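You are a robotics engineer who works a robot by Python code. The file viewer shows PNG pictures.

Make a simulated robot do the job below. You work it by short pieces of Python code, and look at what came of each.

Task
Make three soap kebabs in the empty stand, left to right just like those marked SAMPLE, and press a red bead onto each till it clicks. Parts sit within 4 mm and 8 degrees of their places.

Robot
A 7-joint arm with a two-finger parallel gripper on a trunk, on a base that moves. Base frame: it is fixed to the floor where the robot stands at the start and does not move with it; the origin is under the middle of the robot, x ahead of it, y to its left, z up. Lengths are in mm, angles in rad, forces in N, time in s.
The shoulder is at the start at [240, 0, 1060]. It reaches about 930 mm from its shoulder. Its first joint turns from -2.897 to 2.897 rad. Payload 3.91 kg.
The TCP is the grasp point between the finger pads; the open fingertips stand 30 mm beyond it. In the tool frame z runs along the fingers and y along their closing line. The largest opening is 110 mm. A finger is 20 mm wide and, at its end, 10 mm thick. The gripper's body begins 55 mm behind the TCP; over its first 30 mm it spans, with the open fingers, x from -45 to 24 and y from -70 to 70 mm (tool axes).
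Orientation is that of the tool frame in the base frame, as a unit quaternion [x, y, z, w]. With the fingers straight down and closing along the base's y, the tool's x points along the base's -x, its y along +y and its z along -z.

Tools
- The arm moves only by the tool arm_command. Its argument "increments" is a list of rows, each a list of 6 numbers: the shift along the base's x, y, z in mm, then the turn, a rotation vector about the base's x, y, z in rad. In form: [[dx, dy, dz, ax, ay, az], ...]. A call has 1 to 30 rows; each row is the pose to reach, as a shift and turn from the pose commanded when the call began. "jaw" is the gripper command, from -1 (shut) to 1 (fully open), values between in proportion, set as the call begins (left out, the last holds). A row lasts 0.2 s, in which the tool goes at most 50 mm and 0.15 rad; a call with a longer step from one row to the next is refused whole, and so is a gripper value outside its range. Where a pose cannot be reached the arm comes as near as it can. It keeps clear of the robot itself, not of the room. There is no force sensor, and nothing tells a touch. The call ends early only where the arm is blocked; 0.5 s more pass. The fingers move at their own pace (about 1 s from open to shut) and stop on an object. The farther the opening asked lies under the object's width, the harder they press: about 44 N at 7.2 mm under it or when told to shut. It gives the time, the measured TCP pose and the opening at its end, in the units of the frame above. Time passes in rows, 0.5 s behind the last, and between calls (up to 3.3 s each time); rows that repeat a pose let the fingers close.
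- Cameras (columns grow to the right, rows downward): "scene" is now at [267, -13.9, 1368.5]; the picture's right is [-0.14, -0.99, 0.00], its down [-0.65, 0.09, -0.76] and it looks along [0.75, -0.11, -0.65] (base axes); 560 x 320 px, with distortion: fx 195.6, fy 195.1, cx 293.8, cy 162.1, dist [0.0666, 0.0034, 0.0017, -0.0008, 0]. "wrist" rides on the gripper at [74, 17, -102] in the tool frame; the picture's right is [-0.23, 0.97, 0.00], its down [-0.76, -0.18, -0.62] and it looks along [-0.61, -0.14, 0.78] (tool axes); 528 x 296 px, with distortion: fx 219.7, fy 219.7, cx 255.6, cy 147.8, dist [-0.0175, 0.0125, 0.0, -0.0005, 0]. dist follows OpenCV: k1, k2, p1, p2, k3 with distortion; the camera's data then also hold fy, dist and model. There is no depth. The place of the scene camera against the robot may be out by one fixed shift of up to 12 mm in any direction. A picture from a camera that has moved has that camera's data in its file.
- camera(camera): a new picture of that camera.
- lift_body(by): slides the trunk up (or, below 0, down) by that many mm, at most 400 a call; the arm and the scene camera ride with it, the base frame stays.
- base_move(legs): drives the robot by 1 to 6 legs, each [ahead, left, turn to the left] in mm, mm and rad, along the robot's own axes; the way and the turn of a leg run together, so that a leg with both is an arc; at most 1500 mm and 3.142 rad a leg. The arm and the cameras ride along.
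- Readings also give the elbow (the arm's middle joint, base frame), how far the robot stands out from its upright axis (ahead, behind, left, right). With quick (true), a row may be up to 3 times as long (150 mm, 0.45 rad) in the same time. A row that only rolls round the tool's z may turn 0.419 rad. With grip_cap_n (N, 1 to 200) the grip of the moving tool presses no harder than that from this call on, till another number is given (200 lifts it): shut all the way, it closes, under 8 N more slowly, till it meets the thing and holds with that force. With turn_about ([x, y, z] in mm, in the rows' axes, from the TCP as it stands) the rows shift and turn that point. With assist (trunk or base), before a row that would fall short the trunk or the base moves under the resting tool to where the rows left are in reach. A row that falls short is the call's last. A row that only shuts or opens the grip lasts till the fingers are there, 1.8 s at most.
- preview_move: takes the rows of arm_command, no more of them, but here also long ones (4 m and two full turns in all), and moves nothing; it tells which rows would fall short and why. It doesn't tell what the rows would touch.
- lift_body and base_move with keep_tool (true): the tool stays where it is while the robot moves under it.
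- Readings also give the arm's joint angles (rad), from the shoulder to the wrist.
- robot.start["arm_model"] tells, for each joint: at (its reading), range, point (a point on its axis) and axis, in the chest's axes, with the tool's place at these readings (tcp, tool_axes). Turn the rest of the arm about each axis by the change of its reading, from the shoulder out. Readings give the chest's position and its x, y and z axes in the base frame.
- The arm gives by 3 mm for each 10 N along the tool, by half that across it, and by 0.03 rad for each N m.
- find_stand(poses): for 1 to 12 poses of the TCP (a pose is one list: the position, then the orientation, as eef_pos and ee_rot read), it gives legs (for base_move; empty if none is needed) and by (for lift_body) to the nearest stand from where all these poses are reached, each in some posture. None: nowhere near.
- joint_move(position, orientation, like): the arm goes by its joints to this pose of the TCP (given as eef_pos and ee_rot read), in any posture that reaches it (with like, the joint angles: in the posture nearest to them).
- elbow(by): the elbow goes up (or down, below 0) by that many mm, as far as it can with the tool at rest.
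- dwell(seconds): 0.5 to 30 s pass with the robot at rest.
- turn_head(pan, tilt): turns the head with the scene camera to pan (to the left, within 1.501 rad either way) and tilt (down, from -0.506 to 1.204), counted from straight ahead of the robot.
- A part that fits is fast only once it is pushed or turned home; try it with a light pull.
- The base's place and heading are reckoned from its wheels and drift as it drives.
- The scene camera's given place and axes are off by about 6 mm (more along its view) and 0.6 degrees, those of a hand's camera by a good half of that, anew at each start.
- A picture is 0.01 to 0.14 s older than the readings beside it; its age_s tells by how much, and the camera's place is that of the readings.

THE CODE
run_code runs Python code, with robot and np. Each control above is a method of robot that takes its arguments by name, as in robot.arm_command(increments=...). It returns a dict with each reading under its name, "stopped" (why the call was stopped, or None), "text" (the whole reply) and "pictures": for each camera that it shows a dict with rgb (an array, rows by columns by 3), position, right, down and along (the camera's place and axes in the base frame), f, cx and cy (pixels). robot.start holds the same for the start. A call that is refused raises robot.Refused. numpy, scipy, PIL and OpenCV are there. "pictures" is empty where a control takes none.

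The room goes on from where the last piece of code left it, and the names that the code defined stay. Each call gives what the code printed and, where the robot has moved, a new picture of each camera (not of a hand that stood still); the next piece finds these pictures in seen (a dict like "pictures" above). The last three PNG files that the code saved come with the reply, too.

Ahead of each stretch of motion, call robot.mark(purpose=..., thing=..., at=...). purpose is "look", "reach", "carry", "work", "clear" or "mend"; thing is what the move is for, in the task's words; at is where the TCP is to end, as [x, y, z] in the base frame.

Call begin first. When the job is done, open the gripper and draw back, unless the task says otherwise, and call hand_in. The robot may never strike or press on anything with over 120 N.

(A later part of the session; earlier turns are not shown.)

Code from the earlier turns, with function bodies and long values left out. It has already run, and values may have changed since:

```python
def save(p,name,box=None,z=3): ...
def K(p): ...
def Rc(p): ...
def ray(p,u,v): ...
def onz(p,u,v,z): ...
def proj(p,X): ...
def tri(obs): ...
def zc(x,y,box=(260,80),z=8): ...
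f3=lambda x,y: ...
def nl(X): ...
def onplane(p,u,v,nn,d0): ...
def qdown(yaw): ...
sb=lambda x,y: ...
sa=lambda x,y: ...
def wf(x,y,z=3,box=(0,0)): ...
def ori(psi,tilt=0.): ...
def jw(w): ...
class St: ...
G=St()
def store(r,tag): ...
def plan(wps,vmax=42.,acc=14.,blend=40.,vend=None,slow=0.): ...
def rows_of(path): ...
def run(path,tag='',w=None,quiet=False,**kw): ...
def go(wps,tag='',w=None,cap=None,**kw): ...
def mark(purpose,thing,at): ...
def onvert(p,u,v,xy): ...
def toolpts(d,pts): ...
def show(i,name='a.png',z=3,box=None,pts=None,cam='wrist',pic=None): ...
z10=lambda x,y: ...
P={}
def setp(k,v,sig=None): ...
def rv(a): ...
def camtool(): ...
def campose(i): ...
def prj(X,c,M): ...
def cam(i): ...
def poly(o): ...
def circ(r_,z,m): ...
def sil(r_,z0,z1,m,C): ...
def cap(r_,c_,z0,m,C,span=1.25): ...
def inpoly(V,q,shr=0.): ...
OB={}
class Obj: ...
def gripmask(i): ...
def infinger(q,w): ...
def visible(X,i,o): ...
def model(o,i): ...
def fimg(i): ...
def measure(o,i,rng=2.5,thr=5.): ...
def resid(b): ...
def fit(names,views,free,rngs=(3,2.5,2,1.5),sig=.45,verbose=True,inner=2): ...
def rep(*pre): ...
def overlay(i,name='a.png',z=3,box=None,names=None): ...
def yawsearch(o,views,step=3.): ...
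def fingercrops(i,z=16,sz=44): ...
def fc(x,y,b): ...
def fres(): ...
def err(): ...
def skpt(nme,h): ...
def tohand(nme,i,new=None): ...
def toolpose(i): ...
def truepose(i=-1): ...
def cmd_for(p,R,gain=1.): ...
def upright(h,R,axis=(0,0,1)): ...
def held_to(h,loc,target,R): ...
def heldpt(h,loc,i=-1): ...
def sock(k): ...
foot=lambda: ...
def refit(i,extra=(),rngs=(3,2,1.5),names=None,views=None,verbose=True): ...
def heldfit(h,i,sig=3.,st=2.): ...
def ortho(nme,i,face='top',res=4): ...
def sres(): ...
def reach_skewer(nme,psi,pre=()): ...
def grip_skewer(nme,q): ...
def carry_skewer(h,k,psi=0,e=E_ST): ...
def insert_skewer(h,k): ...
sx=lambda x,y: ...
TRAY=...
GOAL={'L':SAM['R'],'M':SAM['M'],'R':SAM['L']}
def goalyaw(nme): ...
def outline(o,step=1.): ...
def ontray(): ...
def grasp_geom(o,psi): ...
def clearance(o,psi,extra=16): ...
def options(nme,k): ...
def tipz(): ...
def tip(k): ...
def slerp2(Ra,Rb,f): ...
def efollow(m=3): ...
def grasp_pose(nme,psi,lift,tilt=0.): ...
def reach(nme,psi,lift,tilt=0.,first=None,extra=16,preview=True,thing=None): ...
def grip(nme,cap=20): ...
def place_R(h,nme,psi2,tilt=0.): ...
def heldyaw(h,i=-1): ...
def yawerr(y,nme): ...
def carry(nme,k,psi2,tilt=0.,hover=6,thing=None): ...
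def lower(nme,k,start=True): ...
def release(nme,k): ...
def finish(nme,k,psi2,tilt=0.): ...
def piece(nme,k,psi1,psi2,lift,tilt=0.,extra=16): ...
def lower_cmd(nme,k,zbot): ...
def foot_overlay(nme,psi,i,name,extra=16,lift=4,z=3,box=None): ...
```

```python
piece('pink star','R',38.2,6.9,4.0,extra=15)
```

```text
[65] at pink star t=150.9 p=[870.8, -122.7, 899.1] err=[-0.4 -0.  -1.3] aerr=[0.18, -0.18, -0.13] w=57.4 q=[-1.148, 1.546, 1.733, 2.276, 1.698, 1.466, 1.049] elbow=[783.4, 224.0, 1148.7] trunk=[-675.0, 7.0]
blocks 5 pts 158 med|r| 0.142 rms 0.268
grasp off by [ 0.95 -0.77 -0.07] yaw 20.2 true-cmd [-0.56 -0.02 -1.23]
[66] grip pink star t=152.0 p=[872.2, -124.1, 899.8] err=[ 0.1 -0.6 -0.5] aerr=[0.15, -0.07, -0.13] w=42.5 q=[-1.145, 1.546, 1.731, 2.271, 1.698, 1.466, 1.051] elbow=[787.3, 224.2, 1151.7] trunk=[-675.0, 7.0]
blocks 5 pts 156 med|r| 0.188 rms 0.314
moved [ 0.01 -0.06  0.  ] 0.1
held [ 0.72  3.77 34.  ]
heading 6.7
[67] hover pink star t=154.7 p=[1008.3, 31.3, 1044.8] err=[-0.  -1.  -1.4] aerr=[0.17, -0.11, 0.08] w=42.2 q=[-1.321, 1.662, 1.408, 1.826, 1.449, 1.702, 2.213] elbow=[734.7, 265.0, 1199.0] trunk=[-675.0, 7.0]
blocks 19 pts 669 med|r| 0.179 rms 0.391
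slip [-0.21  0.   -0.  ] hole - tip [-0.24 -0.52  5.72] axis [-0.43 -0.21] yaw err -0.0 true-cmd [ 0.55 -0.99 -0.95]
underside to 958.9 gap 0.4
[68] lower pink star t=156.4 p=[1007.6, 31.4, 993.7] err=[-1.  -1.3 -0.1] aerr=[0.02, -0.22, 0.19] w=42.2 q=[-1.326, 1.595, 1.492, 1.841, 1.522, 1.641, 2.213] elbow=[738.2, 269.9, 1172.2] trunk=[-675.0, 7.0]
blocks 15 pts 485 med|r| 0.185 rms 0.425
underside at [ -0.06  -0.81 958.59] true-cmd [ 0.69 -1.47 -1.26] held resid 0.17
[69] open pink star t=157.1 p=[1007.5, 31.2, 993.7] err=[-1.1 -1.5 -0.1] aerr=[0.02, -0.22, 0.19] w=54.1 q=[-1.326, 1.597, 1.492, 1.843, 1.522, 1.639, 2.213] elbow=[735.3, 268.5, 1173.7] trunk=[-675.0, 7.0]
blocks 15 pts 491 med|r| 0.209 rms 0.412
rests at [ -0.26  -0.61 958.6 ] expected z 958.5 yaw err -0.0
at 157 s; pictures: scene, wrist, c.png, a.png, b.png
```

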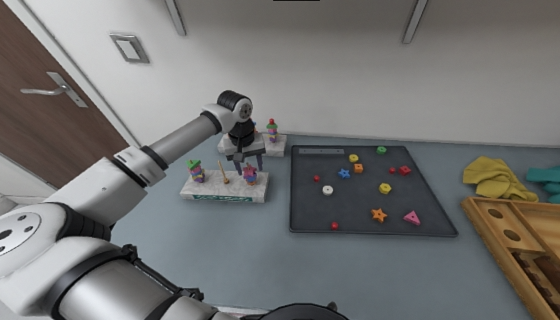

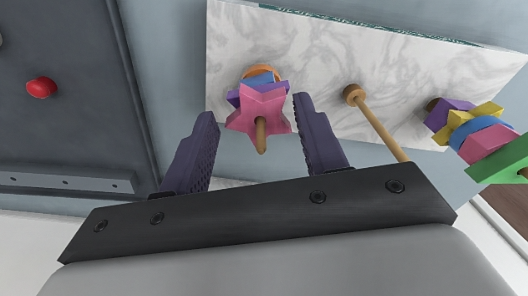

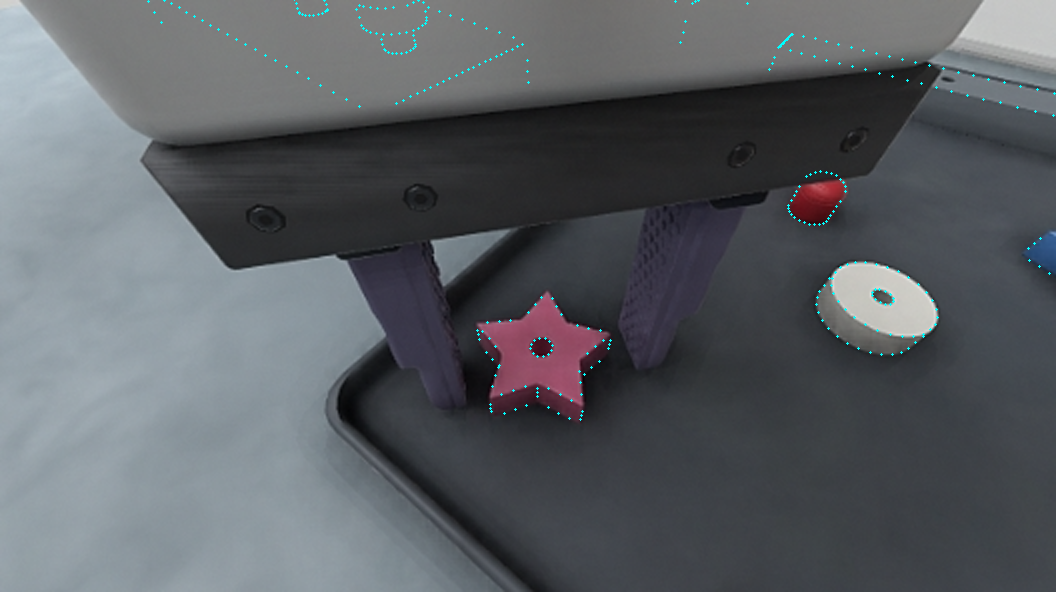

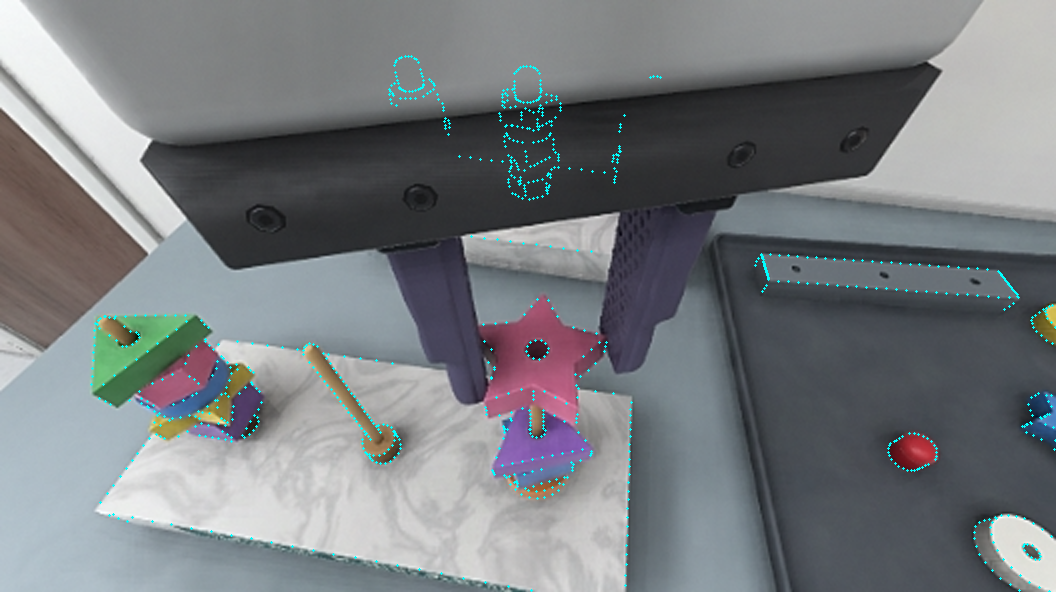

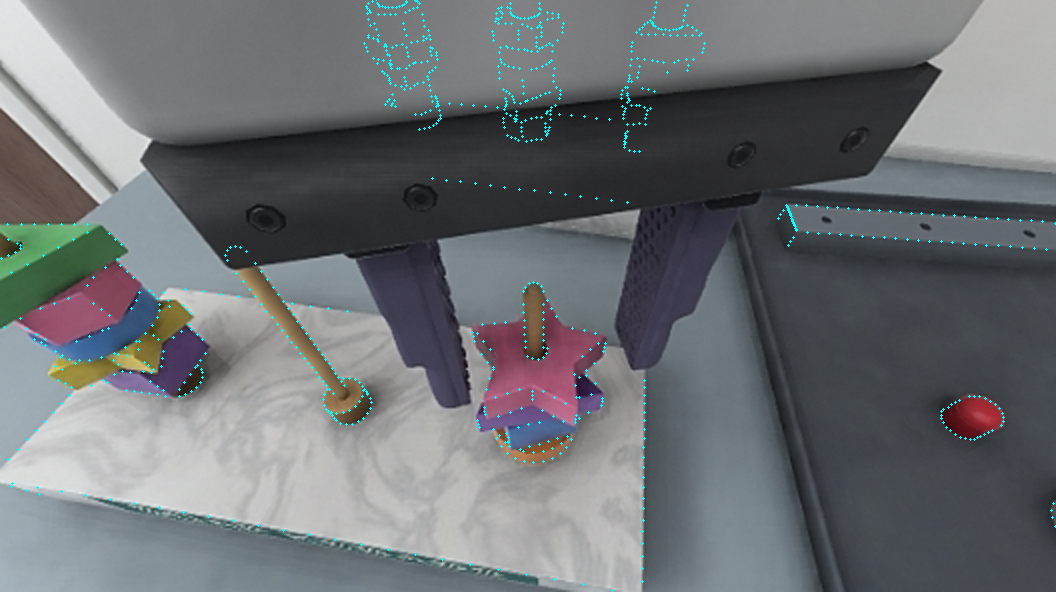

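```python
op=options('yellow hex','R'); print([tuple(float(v) for v in t) for t in op])
piece('yellow hex','R',float(op[0][0]),float(op[0][1]),5.5)
```

```text
[(3.1, 25.0, 62.0, 32.5), (63.1, 25.0, 55.4, 32.5)]
[70] at yellow hex t=160.9 p=[914.3, -428.4, 901.1] err=[ 0.7  0.  -0.8] aerr=[0.11, 0.12, 0.11] w=50.4 q=[-0.257, 1.531, 1.665, 1.538, 1.604, 1.478, 1.511] elbow=[881.4, -69.1, 1141.8] trunk=[-675.0, 7.0]
blocks 5 pts 113 med|r| 0.148 rms 0.274
grasp off by [-0.05  0.39  0.54] yaw 63.6 true-cmd [-0.09 -0.39 -1.8 ]
[71] grip yellow hex t=162.5 p=[914.9, -429.1, 901.3] err=[ 1.4 -1.1 -1.1] aerr=[0.11, 0.12, 0.11] w=32.2 q=[-0.258, 1.532, 1.663, 1.538, 1.602, 1.48, 1.511] elbow=[881.4, -69.1, 1141.8] trunk=[-675.0, 7.0]
blocks 5 pts 102 med|r| 0.192 rms 0.257
moved [0.24 0.06 0.  ] 0.9
held [-0.24  0.44 36.36]
heading 23.8
[72] hover yellow hex t=166.0 p=[1009.2, 36.6, 1048.8] err=[1.5 0.8 0.1] aerr=[-0.06, 0.08, -0.08] w=32.2 q=[-1.325, 1.665, 1.407, 1.815, 1.436, 1.712, 1.929] elbow=[735.6, 264.6, 1200.6] trunk=[-675.0, 7.0]
blocks 18 pts 532 med|r| 0.19 rms 0.395
slip [-0.14 -0.08  0.15] hole - tip [-0.34  0.59  5.97] axis [0.09 0.09] yaw err -1.2 true-cmd [ 0.36 -0.04 -0.68]
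underside to 972.9 gap 0.4
[73] lower yellow hex t=167.7 p=[1008.7, 35.6, 1009.7] err=[ 1.   0.2 -0.5] aerr=[-0.23, 0.04, 0.32] w=32.2 q=[-1.33, 1.618, 1.47, 1.838, 1.496, 1.66, 1.895] elbow=[735.5, 266.1, 1183.3] trunk=[-675.0, 7.0]
blocks 16 pts 412 med|r| 0.17 rms 0.373
underside at [ -0.33  -0.36 972.64] true-cmd [ 0.32 -0.61 -1.09] held resid 0.25
[74] open yellow hex t=168.5 p=[1008.9, 35.6, 1009.7] err=[ 1.2  0.2 -0.5] aerr=[-0.12, 0.06, 0.32] w=44.7 q=[-1.33, 1.62, 1.47, 1.836, 1.496, 1.66, 1.895] elbow=[737.2, 270.2, 1180.9] trunk=[-675.0, 7.0]
blocks 16 pts 398 med|r| 0.157 rms 0.363
rests at [ -0.53  -0.42 972.6 ] expected z 972.5 yaw err 0.0
at 169 s; pictures: scene, wrist, c.png, a.png, b.png
```

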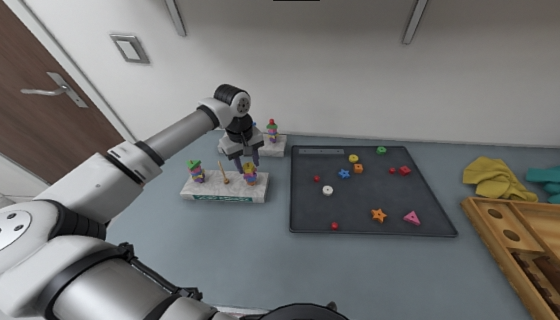

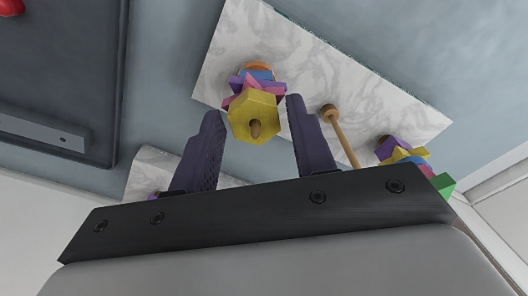

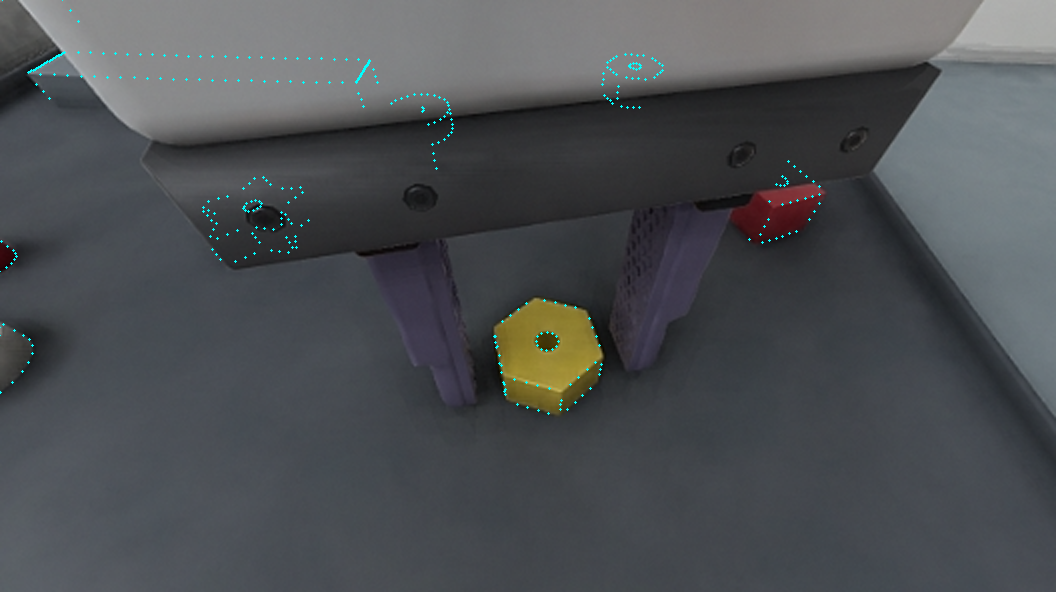

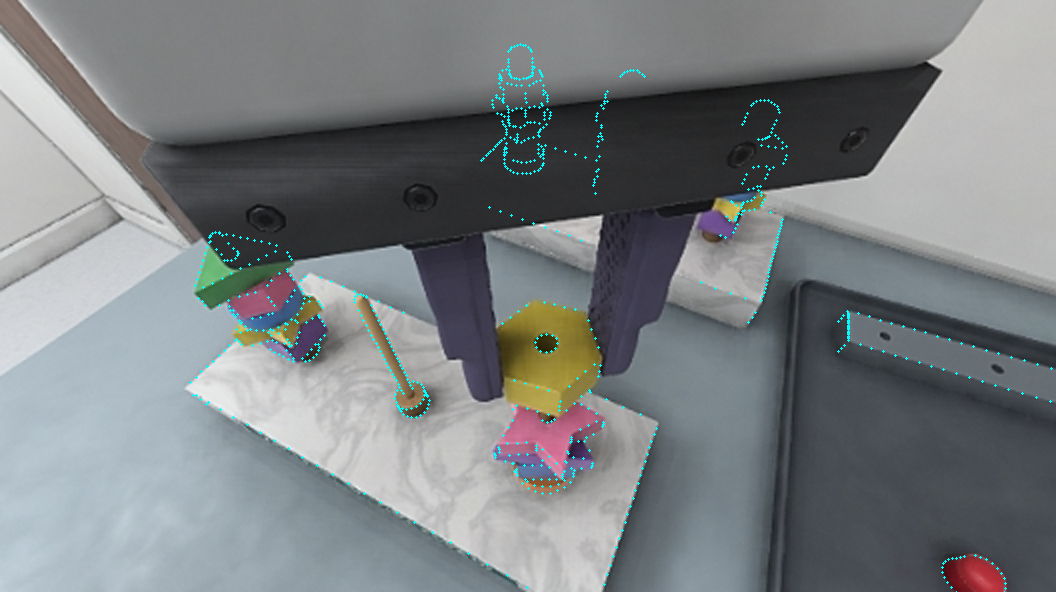

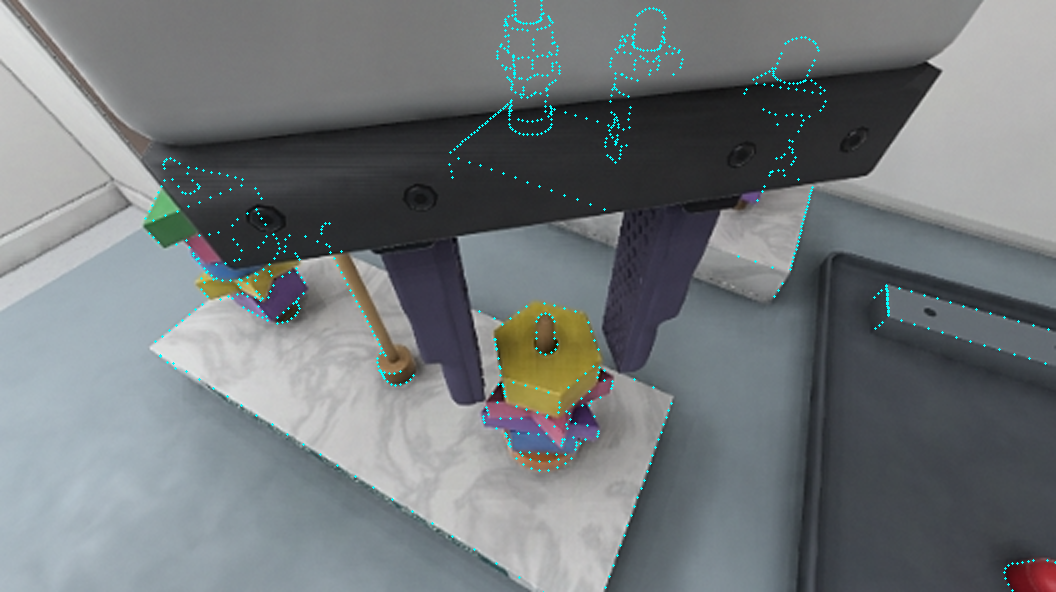

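```python
print([tuple(float(v) for v in t) for t in options('green hex','M')], OB['green hex'].pose()[0],P['green hex.yaw'])
for tl in (22,26,30):
    g,R,wd=grasp_pose('green hex',13.8,9,tl)
    path=plan([(G.p+[0,0,42],None),(g+[0,0,55],R),(g,R)])
    wr=g-R.apply([0,0,205]); print(tl,np.linalg.norm(wr-[523,-24,1159]).round(0),robot.preview_move(increments=rows_of(path))['text'][:300])
# rim height from its outer top edge, front-left corner, in two views
print(tri([(cam(65),*wf(331,405,2)),(cam(0),*wf(140,745,7,(40,160)))]))
foot_overlay('green hex',13.8,60,'a.png',z=5,box=(260,80,500,200),lift=9)
foot_overlay('green hex',13.8,45,'b.png',z=8,box=(430,40,528,120),lift=9)
```

```text
[(-46.1, 44.6, 0.0, 32.5), (13.9, 44.6, 2.2, 32.5), (73.9, 44.6, 0.0, 32.5)] [1102.47 -517.05  865.08] 13.943815091478472
22 717.0 every row is in reach
26 710.0 every row is in reach
30 705.0 every row is in reach
(array([821.1 , -77.8 , 890.09]), [1.3, 1.3])
at 169 s; pictures: scene, wrist, a.png, b.png
```

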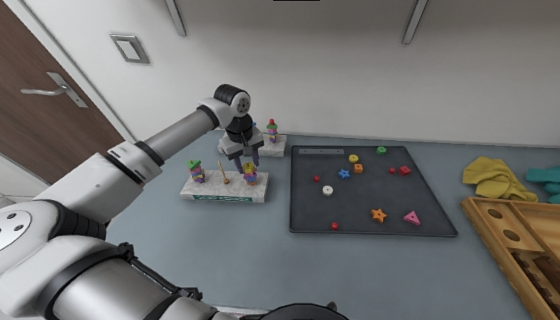

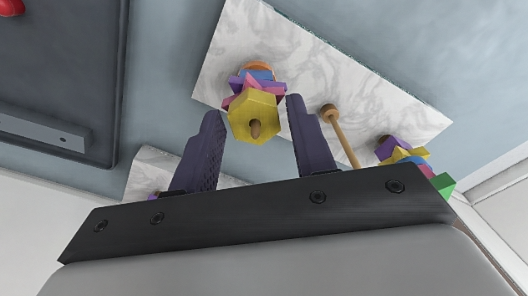

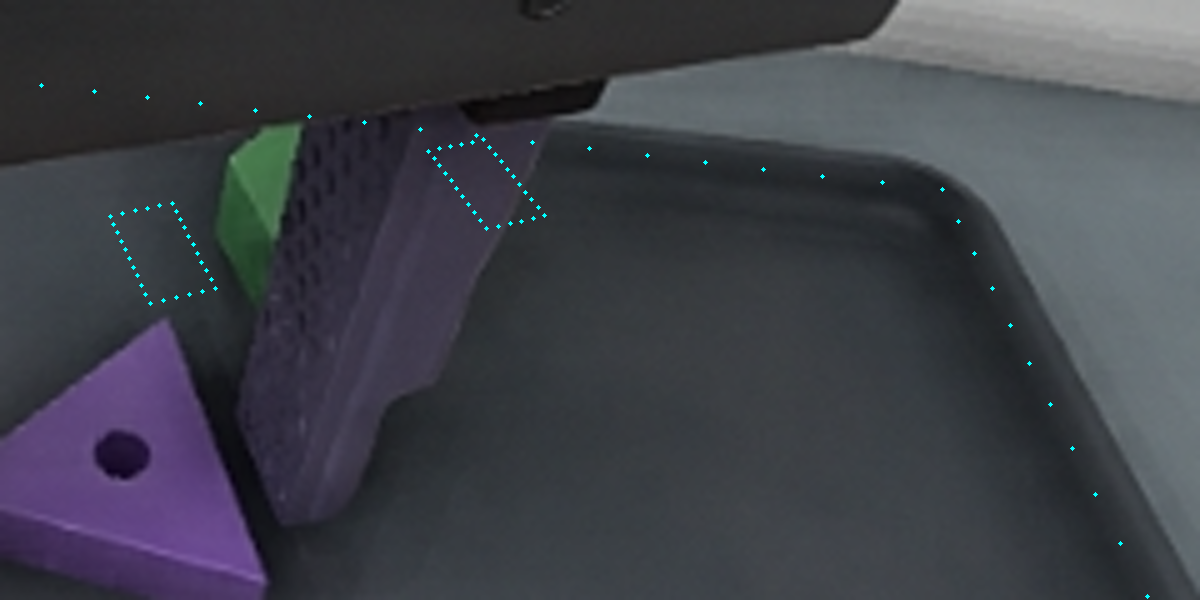

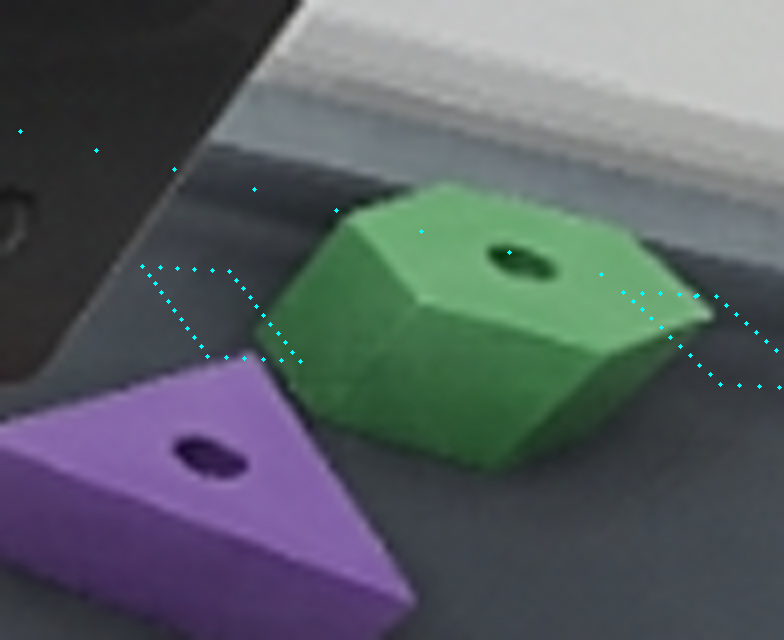

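```python
a_=np.radians(P['rack.yaw']); nt=np.array([np.cos(a_),np.sin(a_),0])
obs=[(45,wf(250,152,8,(430,40))),(60,wf(700,139,5,(260,80))),(19,wf(600,222,6,(380,140))),(57,wf(900,256,2)),(14,wf(900,636,3)),(67,wf(900,246,2)),(35,wf(1540,44,3))]
A_=[];b_=[]
for i_,q in obs:
    o_,d_=ray(cam(i_),*q); e=np.array([d_@nt,d_[2]]); e/=np.linalg.norm(e); m=np.array([-e[1],e[0]]); A_.append(m); b_.append(m@[o_@nt,o_[2]])
    print(i_,round(np.degrees(np.arctan2(-e[1],e[0]))),[round(float(onz(cam(i_),*q,z)@nt),1) for z in (872,876,880)])
sol=np.linalg.lstsq(np.array(A_),np.array(b_),rcond=None)[0]; print(sol,np.array(A_)@sol-b_)
g,R,wd=grasp_pose('green hex',13.9,9.5,27)
for x in(-10,10):
    X=g+R.apply([x,-(wd/2+7+11),30]); print('far finger corner',round(X@nt,1),round(X[2],1))
```

```text
45 22 [1223.9, 1214.2, 1204.5]
60 38 [1218.3, 1213.1, 1208.0]
19 41 [1216.2, 1211.6, 1206.9]
57 42 [1218.1, 1213.6, 1209.2]
14 39 [1221.9, 1217.0, 1212.1]
67 41 [1217.5, 1213.0, 1208.4]
35 16 [1228.4, 1214.9, 1201.3]
[1212.91  876.61] [ 0.07  0.34  1.34 -0.03 -2.14  0.4   0.03]
far finger corner 1209.3 879.1
far finger corner 1193.2 870.0
at 169 s; pictures: none, as the robot has not moved
```

```python
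_gp=grasp_pose
G.back=0
def grasp_pose(nme,psi,lift,tilt=0.):
    g,R,wd=_gp(nme,psi,lift,tilt); a=np.radians(psi); return g-G.back*np.array([np.cos(a),np.sin(a),0]),R,wd
G.back=4; G.eT=np.array([.3,-.6,-1.2])
i=reach('green hex',13.9,9.5,26,extra=12)
overlay(i,'a.png')
```

```text
[75] at green hex t=172.6 p=[1089.2, -521.9, 901.5] err=[ 1.7 -1.8 -1.2] aerr=[0.09, 0.15, -0.07] w=44.7 q=[0.251, 1.522, 1.772, 0.576, 1.883, 1.344, 1.702] elbow=[815.2, -239.5, 1133.5] trunk=[-675.0, 7.0]
blocks 3 pts 165 med|r| 0.142 rms 0.315
grasp off by [0.04 0.28 0.39] yaw 14.4 true-cmd [ 0.48 -1.11 -1.59]
at 173 s; pictures: scene, wrist, a.png
```

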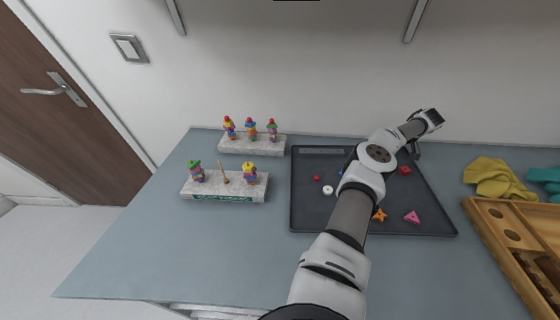

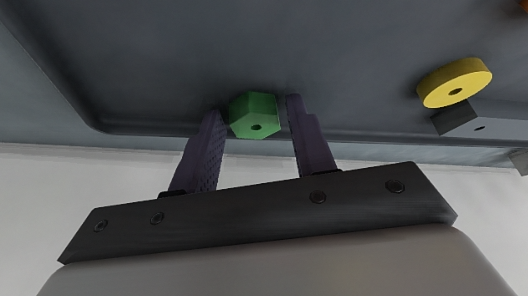

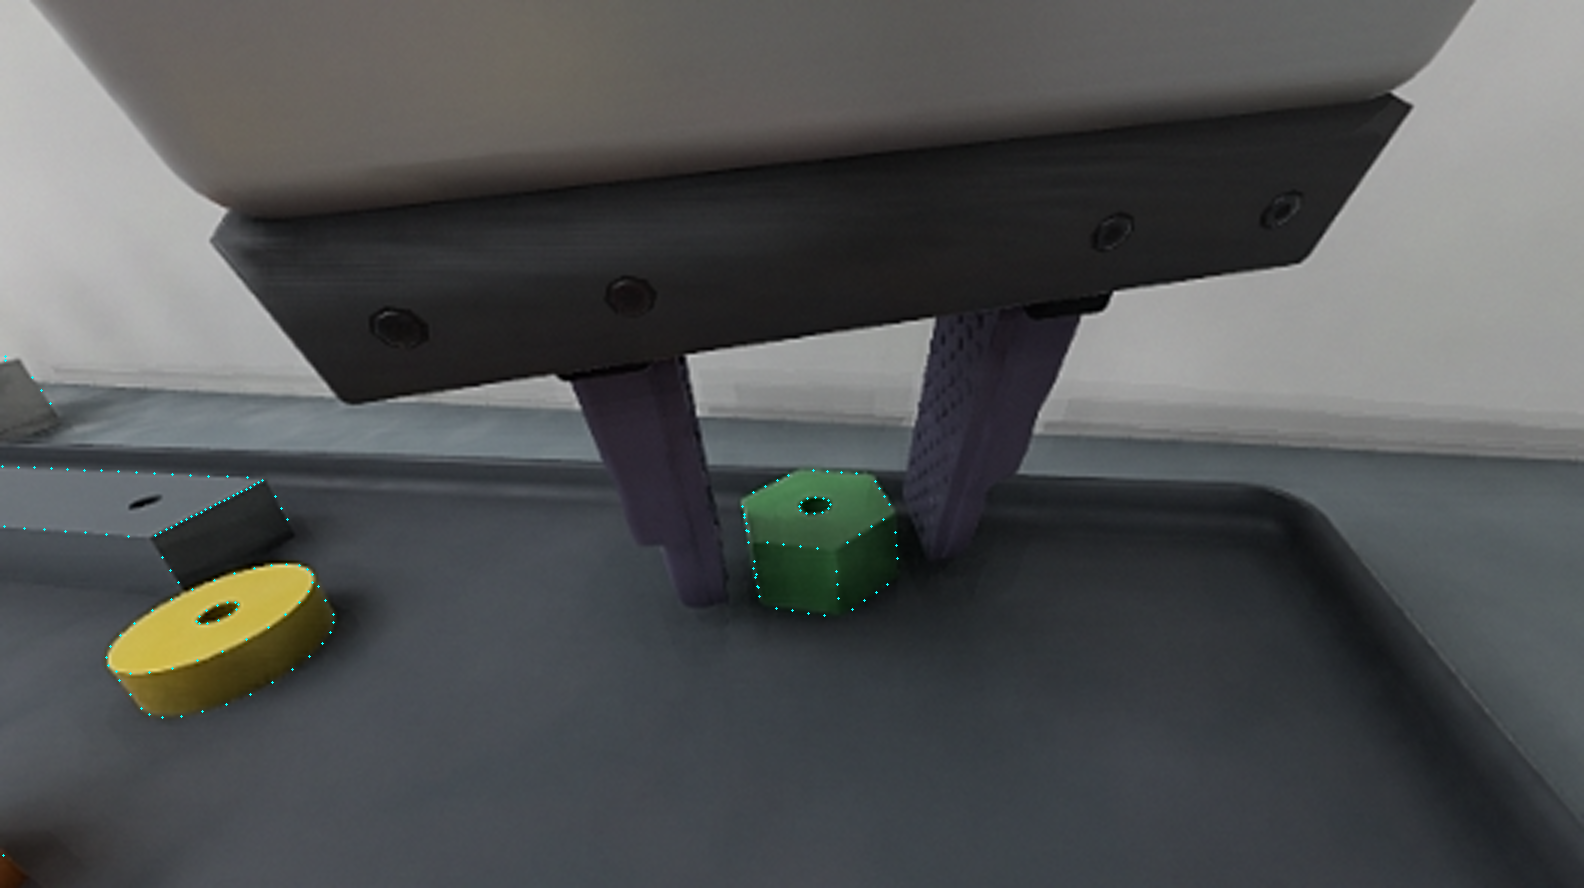

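```python
def hand_gap(p,R,w,skip):
    """smallest distance from neighbouring kebabs to the fingers, body and camera at this pose"""
    pts=[]
    for k in 'LMR':
        if k==skip: continue
        pts+= [np.r_[q,z] for z in (tipz(),tipz()-5) for q in tip(k)[:2]+circ(3,0,8)[0][:,:2]]
        for nme in G.stack[k]:
            o=OB['K '+nme]; z0=o.pose()[0][2]; pts+=[np.r_[q,z] for q in outline(o,3) for z in (z0,z0+o.height())]
    q=R.inv().apply(np.array(pts)-p); q[:,1]=np.abs(q[:,1]); out={}
    boxes={'tip':([-11,w/2,0],[11,w/2+12,30]),'finger':([-14,w/2,-55],[14,w/2+21,0]),'body':([-45,0,-85],[24,70,-55]),'upper':([-60,0,-200],[60,80,-85]),'cam':([45,0,-135],[105,50,-75])}
    for k,(lo,hi) in boxes.items(): out[k]=round(float(np.linalg.norm(np.maximum(np.maximum(np.array(lo)-q,q-np.array(hi)),0),axis=1).min()),1)
    return out
grip('green hex'); G.back=0
i=carry('green hex','M',-15.4,26)
overlay(i,'a.png')
h='green hex@h'; R=truepose()[1]; print(hand_gap(held_to(h,(0,0,0),[*tip('M')[:2],911],R),R,46,'M'))
```

```text
[76] grip green hex t=173.7 p=[1088.1, -522.4, 902.5] err=[ 0.6 -2.6 -0.6] aerr=[0.09, 0.15, -0.07] w=32.4 q=[0.25, 1.524, 1.77, 0.579, 1.883, 1.346, 1.7] elbow=[815.3, -239.4, 1134.7] trunk=[-675.0, 7.0]
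blocks 3 pts 150 med|r| 0.134 rms 0.254
moved [-0.09  0.07  0.  ] 0.2
held [ 2.35  0.37 39.86]
heading -16.1
[77] hover green hex t=177.8 p=[1015.9, 126.8, 1048.4] err=[ 0.1  0.  -0.8] aerr=[-0.08, -0.08, 0.11] w=32.3 q=[-1.702, 1.648, 1.424, 1.997, 1.585, 1.241, 2.803] elbow=[615.2, 326.2, 1189.5] trunk=[-675.0, 7.0]
blocks 25 pts 877 med|r| 0.181 rms 0.376
slip [-0.08 -0.08  0.26] hole - tip [-0.31 -0.88  5.39] axis [0.2  0.02] yaw err -0.3 true-cmd [ 0.   -0.99 -1.22]
{'tip': 32.6, 'finger': 23.7, 'body': 18.2, 'upper': 38.8, 'cam': 70.6}
at 178 s; pictures: scene, wrist, a.png
```

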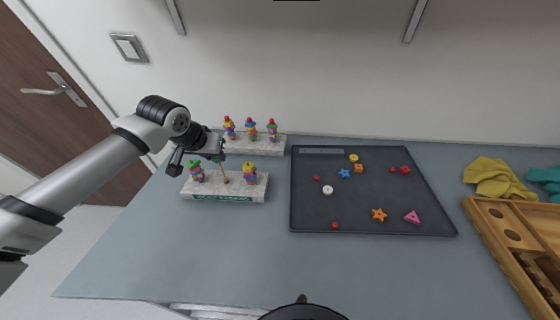

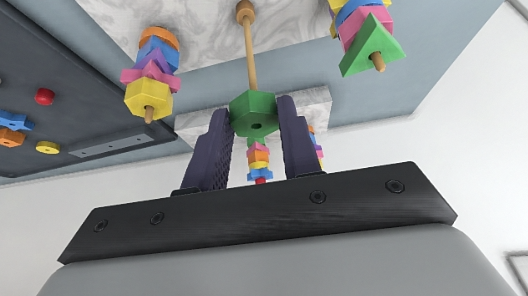

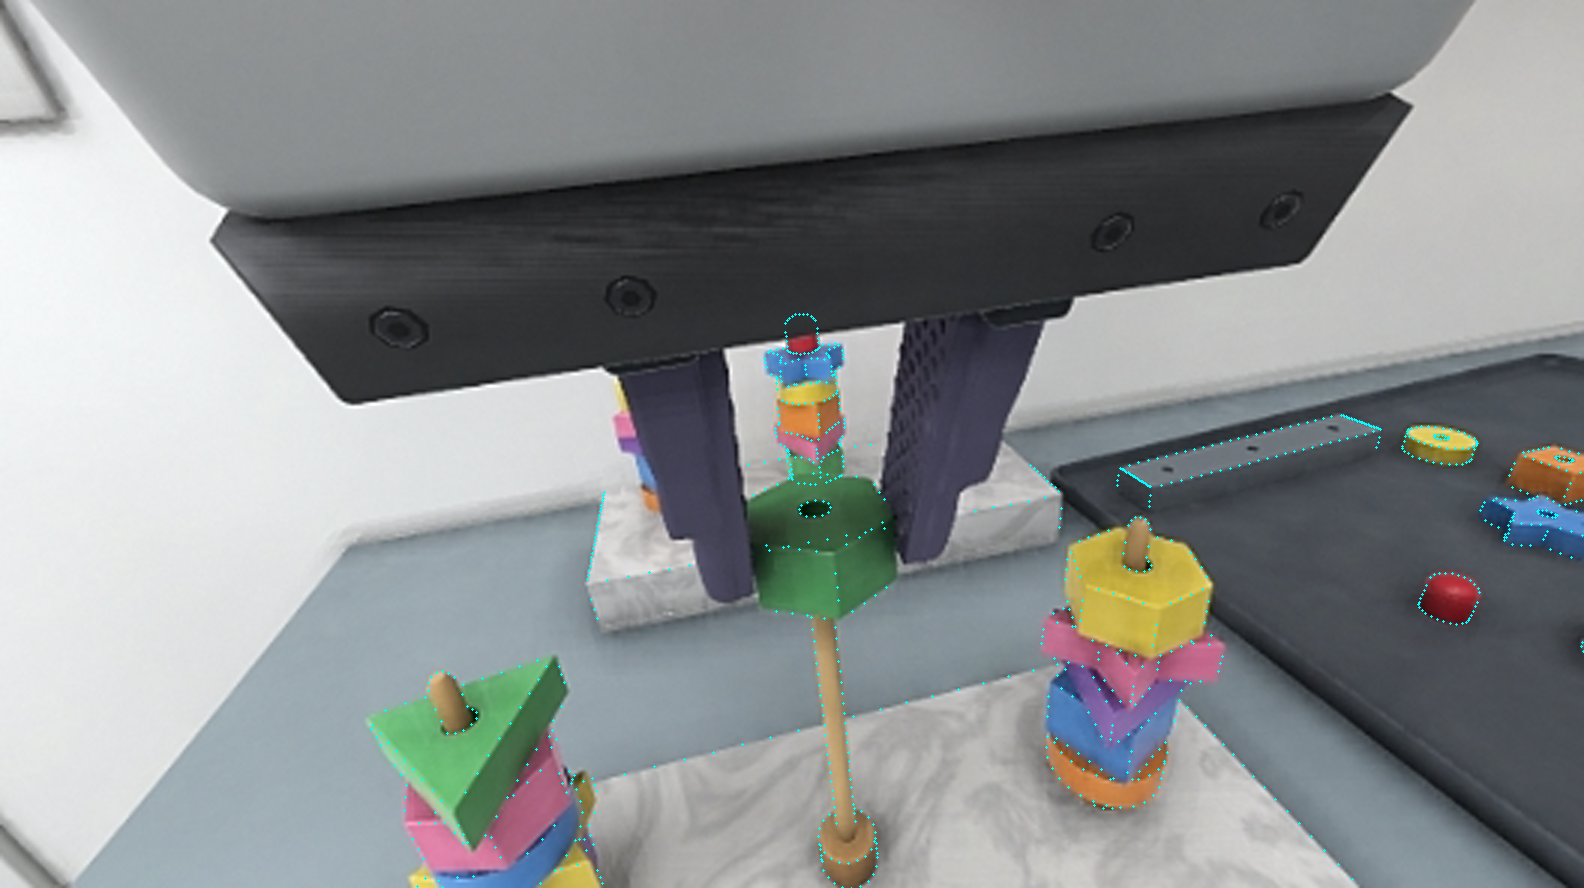

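```python
i,ok=lower('green hex','M')
if ok: i=release('green hex','M')
overlay(i,'a.png',z=2)
for nme in GOAL['M'][1:]: print(nme,[tuple(float(v) for v in t) for t in options(nme,'M')])
```

```text
underside to 910.9 gap 0.4
[78] lower green hex t=180.1 p=[1016.9, 125.8, 948.9] err=[ 1.5 -1.4 -0.1] aerr=[-0.13, 0.12, -0.11] w=32.3 q=[-1.703, 1.534, 1.614, 2.014, 1.777, 1.119, 2.78] elbow=[615.4, 327.6, 1141.6] trunk=[-675.0, 7.0]
blocks 19 pts 518 med|r| 0.264 rms 0.499
underside at [  0.75  -1.06 911.53] true-cmd [ 1.55 -1.67 -0.4 ] held resid 0.29
[79] open green hex t=180.9 p=[1016.9, 125.8, 949.1] err=[ 1.5 -1.4  0.1] aerr=[-0.13, 0.12, -0.11] w=44.4 q=[-1.703, 1.534, 1.614, 2.014, 1.777, 1.119, 2.78] elbow=[615.4, 327.6, 1141.6] trunk=[-675.0, 7.0]
blocks 19 pts 524 med|r| 0.27 rms 0.48
rests at [  0.76  -0.99 910.89] expected z 910.5 yaw err -1.1
pink tri [(-10.5, 10.4, 30.7, 38.3), (49.5, 70.4, 10.0, 38.3)]
orange cube [(-14.5, 35.4, 5.8, 27.6), (75.5, 35.4, 8.1, 27.6)]
yellow disc [(-40.0, 10.0, 1.6, 35.7), (-30.0, 10.0, 1.9, 35.6), (-20.0, 10.0, 1.0, 35.7), (-10.0, 10.0, 4.1, 35.7), (0.0, 10.0, 10.3, 35.6), (10.0, 10.0, 15.8, 35.7), (20.0, 20.0, 20.5, 35.7), (30.0, 30.0, 17.1, 35.6), (40.0, 40.0, 10.8, 35.7), (50.0, 50.0, 7.1, 35.7), (60.0, 60.0, 6.6, 35.6), (70.0, 70.0, 7.2, 35.7), (80.0, 80.0, 7.4, 35.7), (90.0, 90.0, 6.6, 35.6)]
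blue star [(-13.1, 67.1, 7.4, 42.3), (22.9, 31.1, 0.9, 42.3), (58.9, 67.1, 21.6, 42.3), (94.9, 31.1, 35.1, 42.3)]
at 181 s; pictures: scene, wrist, a.png
```

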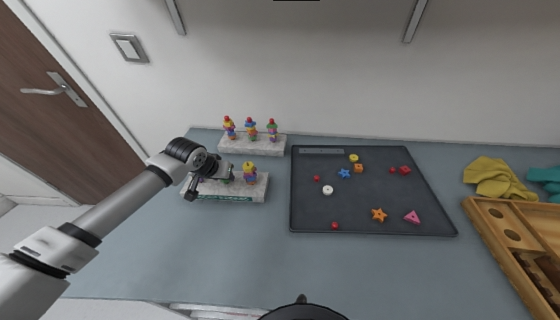

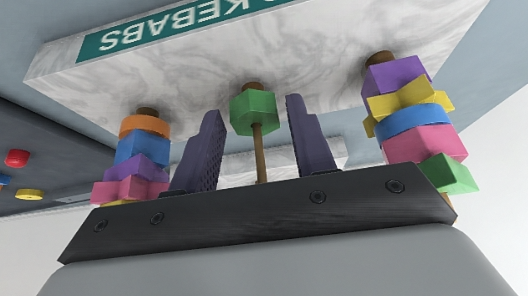

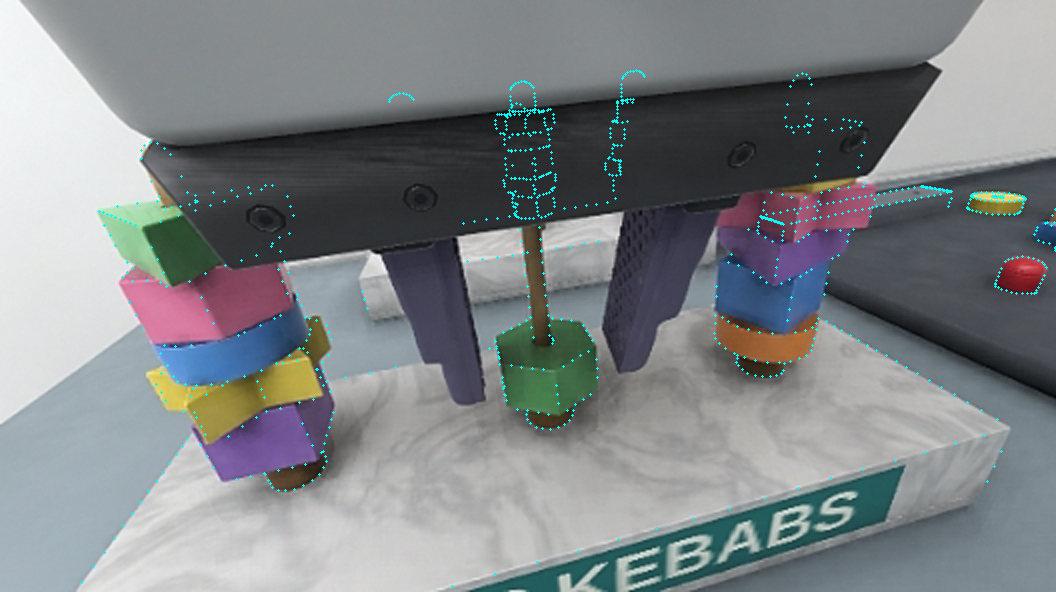

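```python
R=ori(10.4)
for dy in(-6.5,6.5): print(hand_gap(np.r_[tip('M')[:2],962.5]+R.apply([0,dy,0]),R,52,'M'))
piece('pink tri','M',-10.5,10.4,4.0)
```

```text
{'tip': 21.9, 'finger': 12.9, 'body': 16.9, 'upper': 42.0, 'cam': 39.3}
{'tip': 22.8, 'finger': 17.2, 'body': 12.1, 'upper': 42.0, 'cam': 47.8}
[80] at pink tri t=185.5 p=[798.0, -448.7, 897.6] err=[ 2.1 -2.5 -2.9] aerr=[0.1, -0.12, -0.28] w=54.4 q=[-0.166, 1.625, 1.766, 1.775, 1.557, 1.37, 1.435] elbow=[874.4, -104.6, 1175.1] trunk=[-675.0, 7.0]
blocks 4 pts 134 med|r| 0.184 rms 0.356
grasp off by [-0.44  1.49  0.49] yaw 79.2 true-cmd [ 0.82 -2.01 -1.89]
[81] grip pink tri t=186.7 p=[796.3, -444.4, 898.1] err=[ 0.9  0.3 -2.9] aerr=[0.1, -0.12, -0.28] w=39.0 q=[-0.173, 1.627, 1.766, 1.785, 1.557, 1.37, 1.431] elbow=[875.6, -100.9, 1175.2] trunk=[-675.0, 7.0]
blocks 3 pts 124 med|r| 0.132 rms 0.315
moved [0.49 1.44 0.  ] -1.6
held [-0.68 -5.74 33.46]
heading 12.1
[82] hover pink tri t=190.9 p=[1031.5, 128.0, 1044.7] err=[ 2.5 -0.6 -1.3] aerr=[-0.17, -0.19, -0.14] w=38.1 q=[-1.424, 1.726, 1.492, 1.663, 1.41, 1.63, 2.391] elbow=[704.3, 285.2, 1222.5] trunk=[-675.0, 7.0]
blocks 20 pts 570 med|r| 0.193 rms 0.382
slip [-0.29 -0.36  0.23] hole - tip [ 2.44 -0.46  5.45] axis [0.12 0.25] yaw err -0.1 true-cmd [ 2.29 -0.74 -1.32]
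underside to 928.9 gap 0.4
[83] lower pink tri t=193.0 p=[1027.3, 127.7, 963.8] err=[ 0.3 -1.1  0.1] aerr=[-0.17, -0.16, -0.02] w=38.1 q=[-1.433, 1.628, 1.609, 1.705, 1.525, 1.524, 2.367] elbow=[705.1, 286.6, 1180.6] trunk=[-675.0, 7.0]
blocks 17 pts 410 med|r| 0.304 rms 0.499
underside at [ -0.2   -0.57 928.97] true-cmd [ 1.54 -1.17 -1.07] held resid 0.32
[84] open pink tri t=193.8 p=[1028.4, 128.5, 962.1] err=[ 1.4 -0.3 -1.6] aerr=[-0.29, -0.18, 0.1] w=51.4 q=[-1.433, 1.627, 1.611, 1.705, 1.525, 1.524, 2.367] elbow=[703.3, 289.0, 1180.6] trunk=[-675.0, 7.0]
blocks 16 pts 393 med|r| 0.288 rms 0.478
rests at [  0.28  -0.33 928.45] expected z 928.5 yaw err 0.3
at 194 s; pictures: scene, wrist, c.png, a.png, b.png
```

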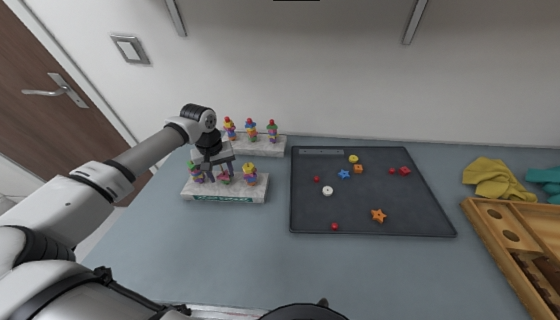

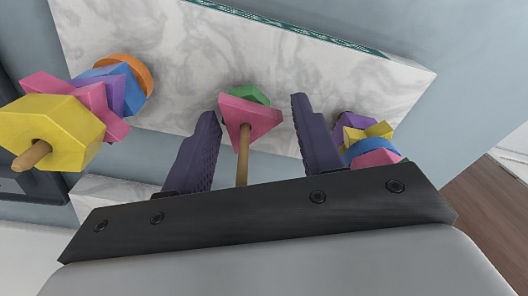

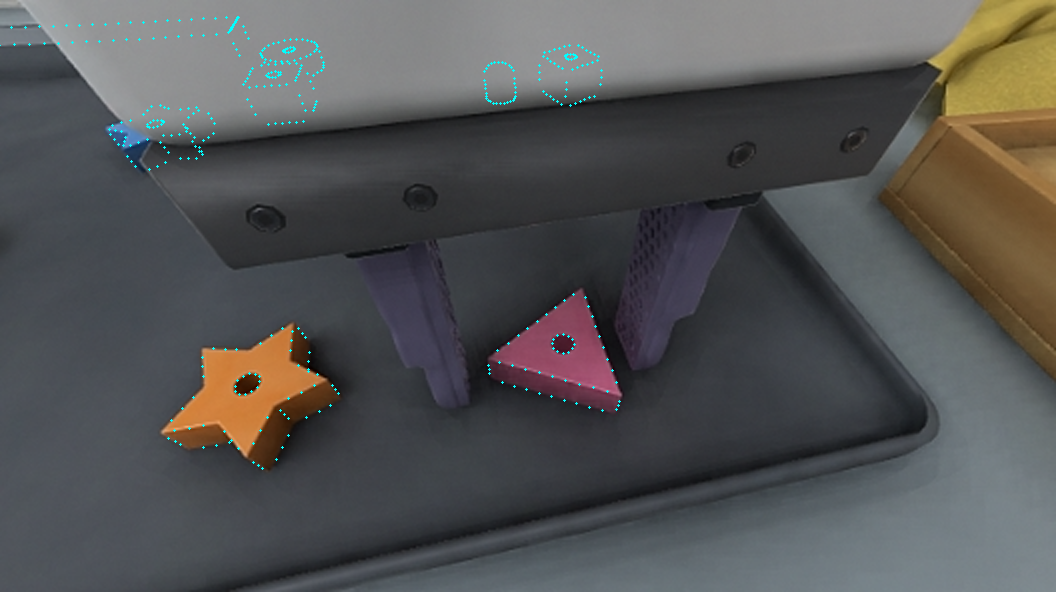

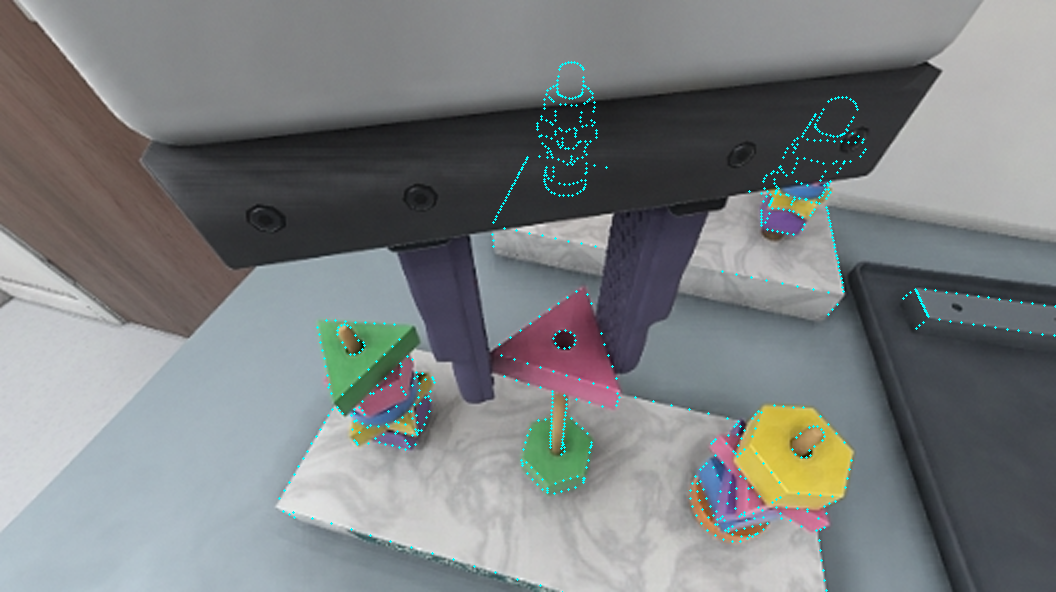

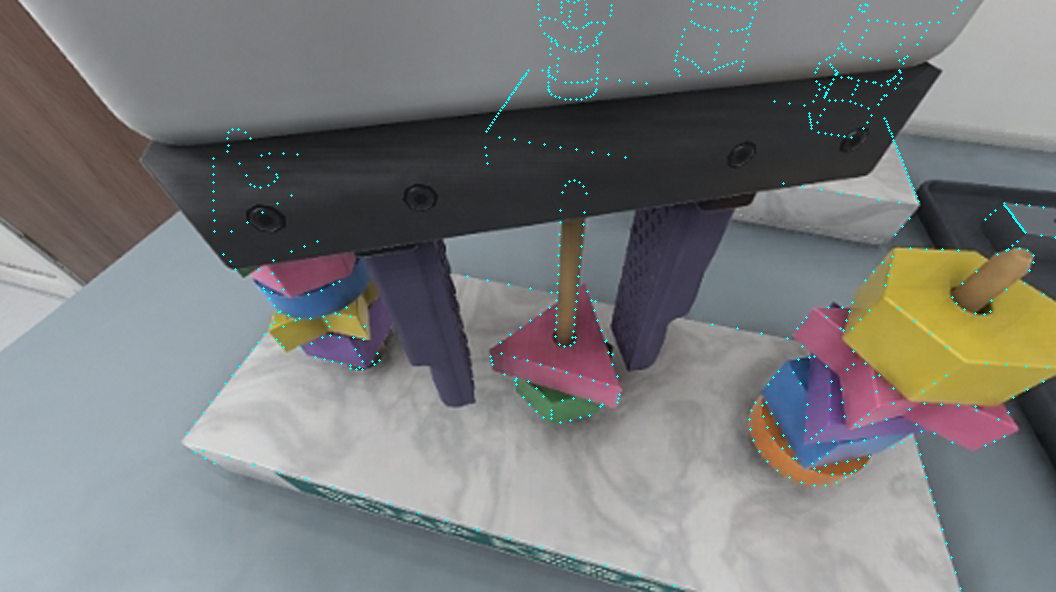

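```python
R=ori(35.4); print(hand_gap(np.r_[tip('M')[:2],984],R,42,'M'))
G.eS=np.array([1.1,-.8,-1.1])
piece('orange cube','M',75.5,35.4,12.)
```

```text
{'tip': 39.1, 'finger': 35.7, 'body': 39.3, 'upper': 63.7, 'cam': 53.7}
[85] at orange cube t=197.9 p=[1021.7, -375.6, 905.6] err=[ 0.  -1.4 -3.1] aerr=[0.02, 0.16, -0.04] w=47.2 q=[-0.318, 1.621, 1.777, 1.309, 1.466, 1.388, 0.559] elbow=[883.9, -48.3, 1174.5] trunk=[-675.0, 7.0]
blocks 3 pts 104 med|r| 0.188 rms 0.436
grasp off by [ 0.44 -0.72  1.39] yaw 31.0 true-cmd [ 0.03 -0.71 -3.03]
[86] grip orange cube t=198.9 p=[1022.8, -375.3, 907.9] err=[ 0.7 -0.4 -2.2] aerr=[0.02, 0.16, -0.04] w=35.1 q=[-0.319, 1.623, 1.775, 1.309, 1.464, 1.389, 0.559] elbow=[881.9, -49.6, 1174.8] trunk=[-675.0, 7.0]
blocks 4 pts 115 med|r| 0.144 rms 0.342
moved [0.07 0.07 0.  ] -0.2
held [ 0.61 -0.54 42.25]
odd width
at 199 s; pictures: scene, wrist, c.png, a.png
```

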